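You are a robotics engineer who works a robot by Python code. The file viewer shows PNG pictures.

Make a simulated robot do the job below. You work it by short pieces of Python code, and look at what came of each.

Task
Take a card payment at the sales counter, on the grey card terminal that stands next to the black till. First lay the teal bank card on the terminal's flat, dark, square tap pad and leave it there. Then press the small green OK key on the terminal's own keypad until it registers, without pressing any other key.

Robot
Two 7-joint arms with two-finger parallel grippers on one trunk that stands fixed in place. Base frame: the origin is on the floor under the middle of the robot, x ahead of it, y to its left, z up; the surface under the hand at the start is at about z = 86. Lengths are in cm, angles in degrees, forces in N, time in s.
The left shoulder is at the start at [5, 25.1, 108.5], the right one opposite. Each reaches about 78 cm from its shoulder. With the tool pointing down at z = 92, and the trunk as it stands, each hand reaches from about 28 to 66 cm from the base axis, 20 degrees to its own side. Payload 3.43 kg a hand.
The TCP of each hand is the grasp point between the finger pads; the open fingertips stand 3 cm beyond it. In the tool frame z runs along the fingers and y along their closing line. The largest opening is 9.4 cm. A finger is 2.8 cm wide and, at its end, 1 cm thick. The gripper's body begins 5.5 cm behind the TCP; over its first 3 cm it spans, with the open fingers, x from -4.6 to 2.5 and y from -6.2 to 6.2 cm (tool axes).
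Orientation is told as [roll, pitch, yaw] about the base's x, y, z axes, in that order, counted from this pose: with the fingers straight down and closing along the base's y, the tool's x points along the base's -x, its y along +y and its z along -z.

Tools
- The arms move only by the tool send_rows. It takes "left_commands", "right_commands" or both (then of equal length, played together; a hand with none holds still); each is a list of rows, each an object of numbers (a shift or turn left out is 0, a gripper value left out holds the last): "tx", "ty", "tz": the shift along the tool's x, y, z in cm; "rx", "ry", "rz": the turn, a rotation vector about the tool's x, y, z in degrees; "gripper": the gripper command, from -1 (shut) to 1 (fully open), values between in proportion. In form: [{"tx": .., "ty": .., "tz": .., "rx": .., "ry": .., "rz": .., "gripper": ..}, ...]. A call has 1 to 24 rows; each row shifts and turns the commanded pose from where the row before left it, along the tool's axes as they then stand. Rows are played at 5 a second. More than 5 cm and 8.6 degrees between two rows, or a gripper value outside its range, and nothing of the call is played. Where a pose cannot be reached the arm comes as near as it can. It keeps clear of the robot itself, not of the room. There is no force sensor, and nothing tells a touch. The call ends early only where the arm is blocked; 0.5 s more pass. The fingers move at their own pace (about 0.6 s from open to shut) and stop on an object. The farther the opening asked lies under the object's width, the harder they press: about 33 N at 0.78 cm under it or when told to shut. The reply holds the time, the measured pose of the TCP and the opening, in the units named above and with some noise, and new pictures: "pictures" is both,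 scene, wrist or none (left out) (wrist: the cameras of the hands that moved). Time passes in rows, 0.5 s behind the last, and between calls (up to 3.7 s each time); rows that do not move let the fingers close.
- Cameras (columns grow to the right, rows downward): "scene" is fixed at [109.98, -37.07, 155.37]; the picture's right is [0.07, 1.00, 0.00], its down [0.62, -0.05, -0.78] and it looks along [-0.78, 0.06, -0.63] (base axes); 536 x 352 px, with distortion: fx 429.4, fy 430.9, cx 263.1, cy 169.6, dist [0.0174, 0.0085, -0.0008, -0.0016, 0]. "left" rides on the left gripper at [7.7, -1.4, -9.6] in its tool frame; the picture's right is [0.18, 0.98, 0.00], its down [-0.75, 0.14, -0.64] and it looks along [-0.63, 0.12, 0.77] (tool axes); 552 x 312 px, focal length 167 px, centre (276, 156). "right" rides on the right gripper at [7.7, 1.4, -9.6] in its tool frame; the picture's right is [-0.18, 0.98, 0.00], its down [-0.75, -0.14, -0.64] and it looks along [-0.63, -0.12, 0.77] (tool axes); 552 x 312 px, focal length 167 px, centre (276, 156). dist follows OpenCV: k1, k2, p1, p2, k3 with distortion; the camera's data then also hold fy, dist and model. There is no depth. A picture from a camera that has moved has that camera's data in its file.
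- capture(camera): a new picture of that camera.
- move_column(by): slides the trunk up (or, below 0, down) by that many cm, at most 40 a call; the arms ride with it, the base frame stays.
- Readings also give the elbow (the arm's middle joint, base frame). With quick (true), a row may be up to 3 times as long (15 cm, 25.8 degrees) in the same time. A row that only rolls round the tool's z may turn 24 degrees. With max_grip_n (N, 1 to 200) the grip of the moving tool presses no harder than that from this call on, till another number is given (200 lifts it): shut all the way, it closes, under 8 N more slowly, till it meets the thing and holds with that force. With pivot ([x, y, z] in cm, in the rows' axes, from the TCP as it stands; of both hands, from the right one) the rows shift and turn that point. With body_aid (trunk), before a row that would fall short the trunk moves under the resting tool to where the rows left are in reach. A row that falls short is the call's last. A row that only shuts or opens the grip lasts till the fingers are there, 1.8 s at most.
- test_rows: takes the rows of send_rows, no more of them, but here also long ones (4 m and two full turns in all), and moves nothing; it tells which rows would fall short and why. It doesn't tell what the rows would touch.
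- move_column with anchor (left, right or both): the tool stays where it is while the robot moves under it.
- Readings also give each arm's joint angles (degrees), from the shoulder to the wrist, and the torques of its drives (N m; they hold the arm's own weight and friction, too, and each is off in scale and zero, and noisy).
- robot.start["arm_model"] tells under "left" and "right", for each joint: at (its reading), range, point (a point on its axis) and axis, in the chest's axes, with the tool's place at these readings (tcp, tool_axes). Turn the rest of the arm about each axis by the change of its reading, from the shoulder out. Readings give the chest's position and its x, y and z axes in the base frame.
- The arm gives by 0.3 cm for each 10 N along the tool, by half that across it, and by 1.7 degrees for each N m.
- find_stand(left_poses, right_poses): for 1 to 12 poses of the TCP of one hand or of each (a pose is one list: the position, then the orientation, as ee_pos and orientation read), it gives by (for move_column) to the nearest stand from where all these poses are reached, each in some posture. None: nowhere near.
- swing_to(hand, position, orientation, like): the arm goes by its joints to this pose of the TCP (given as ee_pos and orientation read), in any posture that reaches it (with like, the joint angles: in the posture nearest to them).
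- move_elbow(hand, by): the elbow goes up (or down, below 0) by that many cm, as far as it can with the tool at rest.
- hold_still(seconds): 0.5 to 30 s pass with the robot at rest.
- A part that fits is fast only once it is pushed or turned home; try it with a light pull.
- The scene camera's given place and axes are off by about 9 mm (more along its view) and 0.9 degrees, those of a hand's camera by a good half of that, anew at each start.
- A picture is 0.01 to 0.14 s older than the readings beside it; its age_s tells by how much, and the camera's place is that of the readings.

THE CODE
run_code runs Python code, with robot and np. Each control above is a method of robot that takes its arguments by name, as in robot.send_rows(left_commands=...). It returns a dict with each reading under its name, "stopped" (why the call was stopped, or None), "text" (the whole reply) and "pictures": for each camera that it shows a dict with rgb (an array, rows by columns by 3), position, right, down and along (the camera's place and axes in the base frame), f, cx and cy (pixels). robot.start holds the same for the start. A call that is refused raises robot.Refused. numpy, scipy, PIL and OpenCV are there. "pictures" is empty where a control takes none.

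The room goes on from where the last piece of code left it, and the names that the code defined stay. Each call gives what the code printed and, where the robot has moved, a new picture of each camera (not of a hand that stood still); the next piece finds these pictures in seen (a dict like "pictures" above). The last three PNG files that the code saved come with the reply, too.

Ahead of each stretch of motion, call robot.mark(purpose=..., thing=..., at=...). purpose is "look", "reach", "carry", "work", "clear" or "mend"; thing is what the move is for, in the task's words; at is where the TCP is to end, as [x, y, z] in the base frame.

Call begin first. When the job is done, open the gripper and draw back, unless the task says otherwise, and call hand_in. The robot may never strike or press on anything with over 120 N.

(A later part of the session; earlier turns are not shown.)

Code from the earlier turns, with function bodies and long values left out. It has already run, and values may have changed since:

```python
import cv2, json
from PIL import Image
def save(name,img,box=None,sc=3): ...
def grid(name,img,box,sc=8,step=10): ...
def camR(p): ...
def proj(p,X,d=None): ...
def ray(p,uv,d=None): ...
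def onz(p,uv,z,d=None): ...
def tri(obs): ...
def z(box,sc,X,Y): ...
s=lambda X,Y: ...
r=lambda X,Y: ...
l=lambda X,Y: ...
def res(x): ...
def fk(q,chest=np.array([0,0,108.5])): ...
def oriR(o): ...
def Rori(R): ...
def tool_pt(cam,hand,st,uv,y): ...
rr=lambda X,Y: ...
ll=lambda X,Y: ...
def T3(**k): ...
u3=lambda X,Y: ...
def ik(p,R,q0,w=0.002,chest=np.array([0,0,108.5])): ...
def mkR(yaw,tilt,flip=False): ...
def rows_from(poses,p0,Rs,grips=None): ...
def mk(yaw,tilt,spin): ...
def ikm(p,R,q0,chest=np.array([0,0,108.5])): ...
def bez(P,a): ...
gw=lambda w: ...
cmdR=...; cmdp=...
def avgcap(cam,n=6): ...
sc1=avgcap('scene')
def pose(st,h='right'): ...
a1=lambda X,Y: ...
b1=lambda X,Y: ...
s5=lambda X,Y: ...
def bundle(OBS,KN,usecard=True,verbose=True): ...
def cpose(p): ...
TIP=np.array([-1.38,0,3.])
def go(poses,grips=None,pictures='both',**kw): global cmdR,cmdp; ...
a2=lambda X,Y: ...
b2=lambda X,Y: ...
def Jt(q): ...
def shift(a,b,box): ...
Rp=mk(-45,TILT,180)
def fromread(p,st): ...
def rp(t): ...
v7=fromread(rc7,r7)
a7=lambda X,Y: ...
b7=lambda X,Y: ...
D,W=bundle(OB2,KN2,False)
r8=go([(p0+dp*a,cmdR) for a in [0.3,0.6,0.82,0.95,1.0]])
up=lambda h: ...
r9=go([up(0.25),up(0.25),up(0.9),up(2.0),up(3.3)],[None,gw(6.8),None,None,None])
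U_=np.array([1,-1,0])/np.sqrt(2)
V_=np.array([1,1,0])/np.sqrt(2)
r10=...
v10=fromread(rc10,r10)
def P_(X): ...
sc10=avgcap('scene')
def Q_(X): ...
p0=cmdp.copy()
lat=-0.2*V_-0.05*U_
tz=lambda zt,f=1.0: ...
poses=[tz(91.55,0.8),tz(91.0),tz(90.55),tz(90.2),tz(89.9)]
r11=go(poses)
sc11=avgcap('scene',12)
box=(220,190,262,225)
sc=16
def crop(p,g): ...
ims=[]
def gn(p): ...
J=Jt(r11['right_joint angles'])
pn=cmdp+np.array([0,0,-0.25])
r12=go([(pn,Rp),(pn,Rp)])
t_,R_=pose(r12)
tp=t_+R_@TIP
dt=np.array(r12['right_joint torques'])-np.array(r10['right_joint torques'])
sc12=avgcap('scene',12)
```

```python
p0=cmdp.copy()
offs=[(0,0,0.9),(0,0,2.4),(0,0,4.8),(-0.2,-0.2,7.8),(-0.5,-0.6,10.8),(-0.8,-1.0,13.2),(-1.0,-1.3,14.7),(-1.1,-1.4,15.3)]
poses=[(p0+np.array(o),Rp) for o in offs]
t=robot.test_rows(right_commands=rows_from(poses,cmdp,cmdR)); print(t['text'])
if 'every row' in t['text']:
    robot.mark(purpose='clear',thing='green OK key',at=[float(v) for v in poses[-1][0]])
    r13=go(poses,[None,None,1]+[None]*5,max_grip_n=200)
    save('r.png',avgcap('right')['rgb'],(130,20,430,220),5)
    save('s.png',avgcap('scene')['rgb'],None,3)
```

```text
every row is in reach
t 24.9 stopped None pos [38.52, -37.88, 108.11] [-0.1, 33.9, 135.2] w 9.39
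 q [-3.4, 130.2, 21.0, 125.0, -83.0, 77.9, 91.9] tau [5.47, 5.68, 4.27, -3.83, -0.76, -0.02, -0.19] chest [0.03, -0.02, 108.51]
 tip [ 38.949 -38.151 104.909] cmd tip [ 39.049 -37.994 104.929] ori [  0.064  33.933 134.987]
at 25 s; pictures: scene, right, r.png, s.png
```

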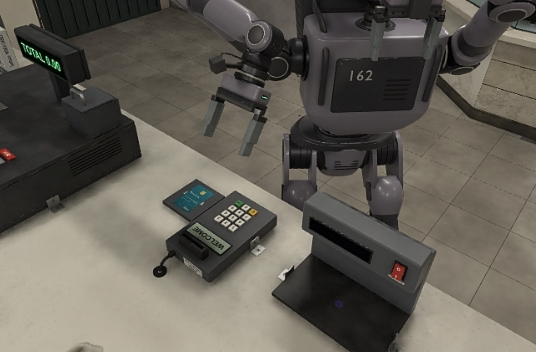

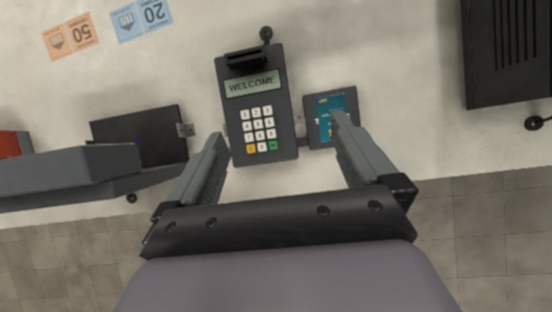

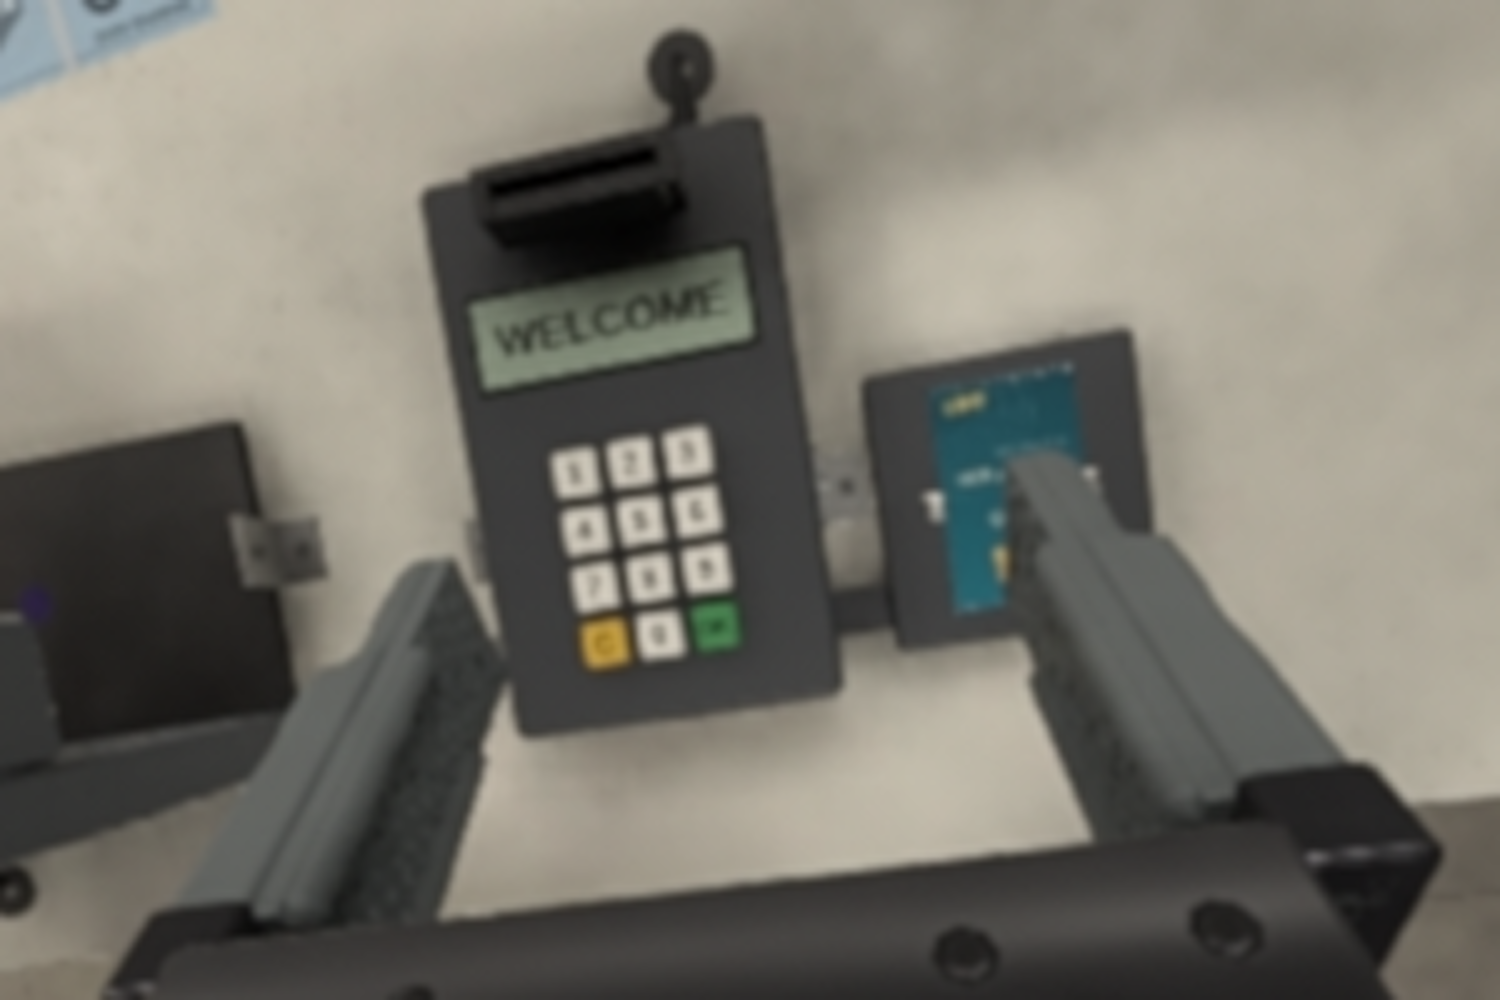

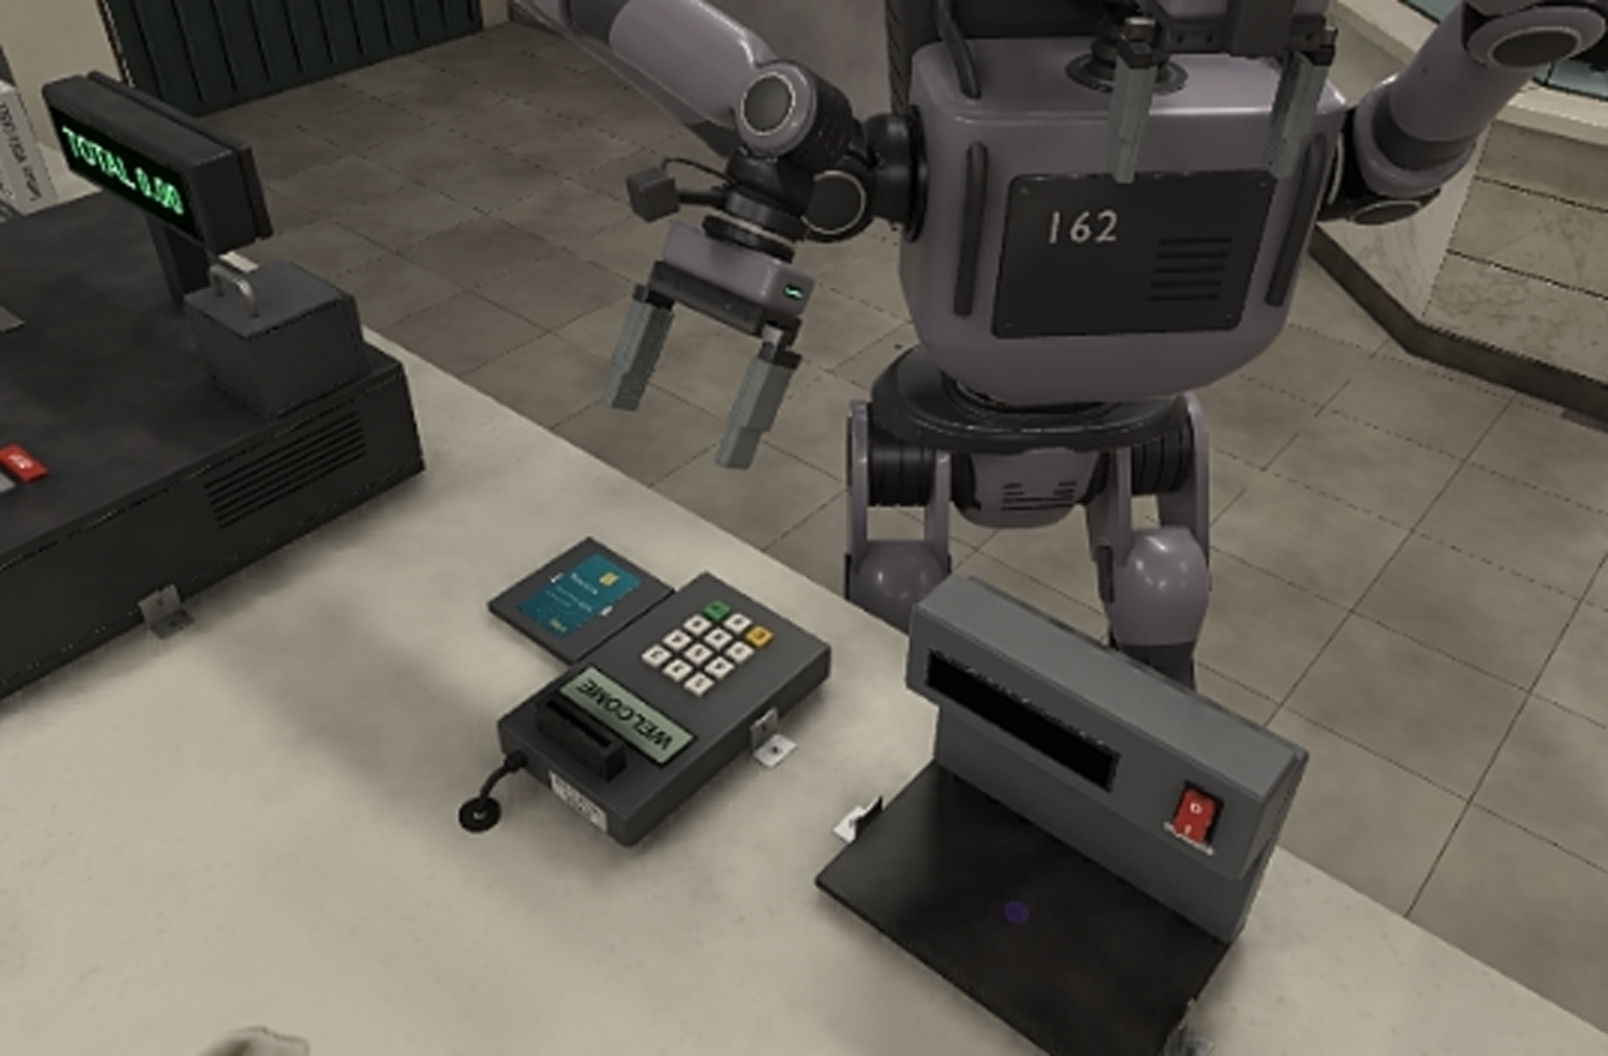

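```python
v8=fromread(r8['pictures']['right'],r8); v9=fromread(r9['pictures']['right'],r9); v11=fromread(r11['pictures']['right'],r11); v13=fromread(r13['pictures']['right'],r13)
def ortho(v,zh,ur,vr,res=0.04):
    us=np.arange(*ur,res); vs=np.arange(*vr,res)
    UU,VV=np.meshgrid(us,vs,indexing='ij'); X=UU[...,None]*U_+VV[...,None]*V_+np.array([0,0,zh])
    uv=proj(v,X.reshape(-1,3),D[1]).reshape(*UU.shape,2).astype(np.float32)
    return cv2.remap(v['rgb'].astype(np.float32),uv[...,0],uv[...,1],cv2.INTER_CUBIC)
def best(va,vb,ur,vr,zs):
    sc_=[]
    for zh in zs:
        a=ortho(va,zh,ur,vr).mean(2);b=ortho(vb,zh,ur,vr).mean(2)
        sc_.append(np.corrcoef(a.ravel(),b.ravel())[0,1])
    i=int(np.argmax(sc_)); return round(zs[i],2),round(sc_[i],3)
ou,ov=W['ok']@U_,W['ok']@V_
for va,vb in [(v7,v10),(v8,v11),(v9,v11),(v8,v10)]:
    print('digit5',best(va,vb,(ou+3.6,ou+4.8),(ov+1.6,ov+2.6),np.arange(89.8,90.8,0.02)),
          'text',best(va,vb,(ou+10.6,ou+12.2),(ov-2,ov+3),np.arange(89.3,90.5,0.02)),
          'card on pad',best(v9,vb,(54,61),(-11,-7),np.arange(86,88,0.02)))
# key foot: cross-section through the 3/2/1 row, seen from the side
for v in [v7,v8]:
    a=ortho(v,W['ok'][2],(ou+6.55,ou+6.8),(ov-2.2,ov+0.2),0.05).mean(2).mean(0)
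    C=ray(v,(276,156),D[1])[0]; print('tan',(ov-0.8-C@V_)/(C[2]-W['ok'][2])); print(np.c_[np.arange(-2.2,0.2,0.05)[:len(a)],a][14:36].T.round(2))
grid('r.png',np.clip(r8['pictures']['right']['rgb']*1.2,0,255).astype(np.uint8),(70,110,175,230),10)
```

```text
digit5 (np.float64(90.34), np.float64(0.976)) text (np.float64(89.92), np.float64(0.824)) card on pad (np.float64(87.44), np.float64(0.92))
digit5 (np.float64(90.34), np.float64(0.815)) text (np.float64(89.9), np.float64(0.339)) card on pad (np.float64(87.24), np.float64(0.881))
digit5 (np.float64(90.32), np.float64(0.663)) text (np.float64(89.94), np.float64(0.54)) card on pad (np.float64(87.24), np.float64(0.881))
digit5 (np.float64(90.44), np.float64(0.817)) text (np.float64(89.3), np.float64(0.398)) card on pad (np.float64(87.44), np.float64(0.92))
tan 0.8586940844810852
[[ -1.5   -1.45  -1.4   -1.35  -1.3   -1.25  -1.2   -1.15  -1.1   -1.05  -1.    -0.95  -0.9   -0.85  -0.8   -0.75  -0.7   -0.65  -0.6   -0.55  -0.5
   -0.45]
 [ 51.27  49.47  47.68  45.38  42.64  41.07  41.37  45.72  54.55  66.17  80.6   94.55 113.57 131.45 152.5  168.48 182.01 188.62 192.65 193.89 194.32
  194.77]]
tan 0.9818427076975084
[[ -1.5   -1.45  -1.4   -1.35  -1.3   -1.25  -1.2   -1.15  -1.1   -1.05  -1.    -0.95  -0.9   -0.85  -0.8   -0.75  -0.7   -0.65  -0.6   -0.55  -0.5
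   -0.45]
 [ 59.04  57.22  56.21  55.1   53.08  49.93  46.84  45.65  47.75  54.42  64.12  75.07  87.38 101.4  121.17 144.17 168.83 185.89 197.79 201.59 203.44
  203.48]]
at 25 s; pictures: r.png
```

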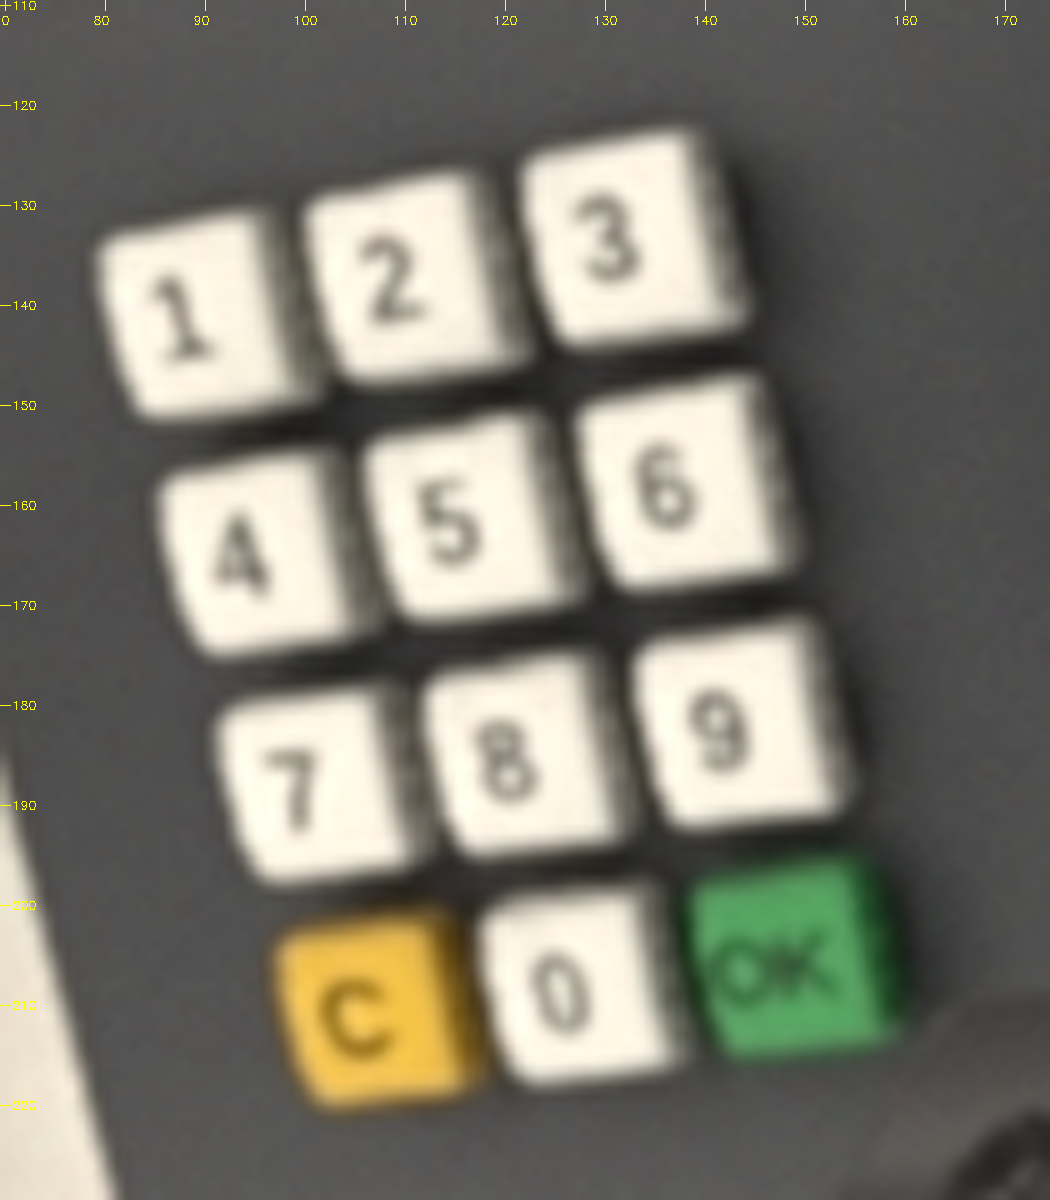

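Request:
hand_in()

```text
Handed in.
```

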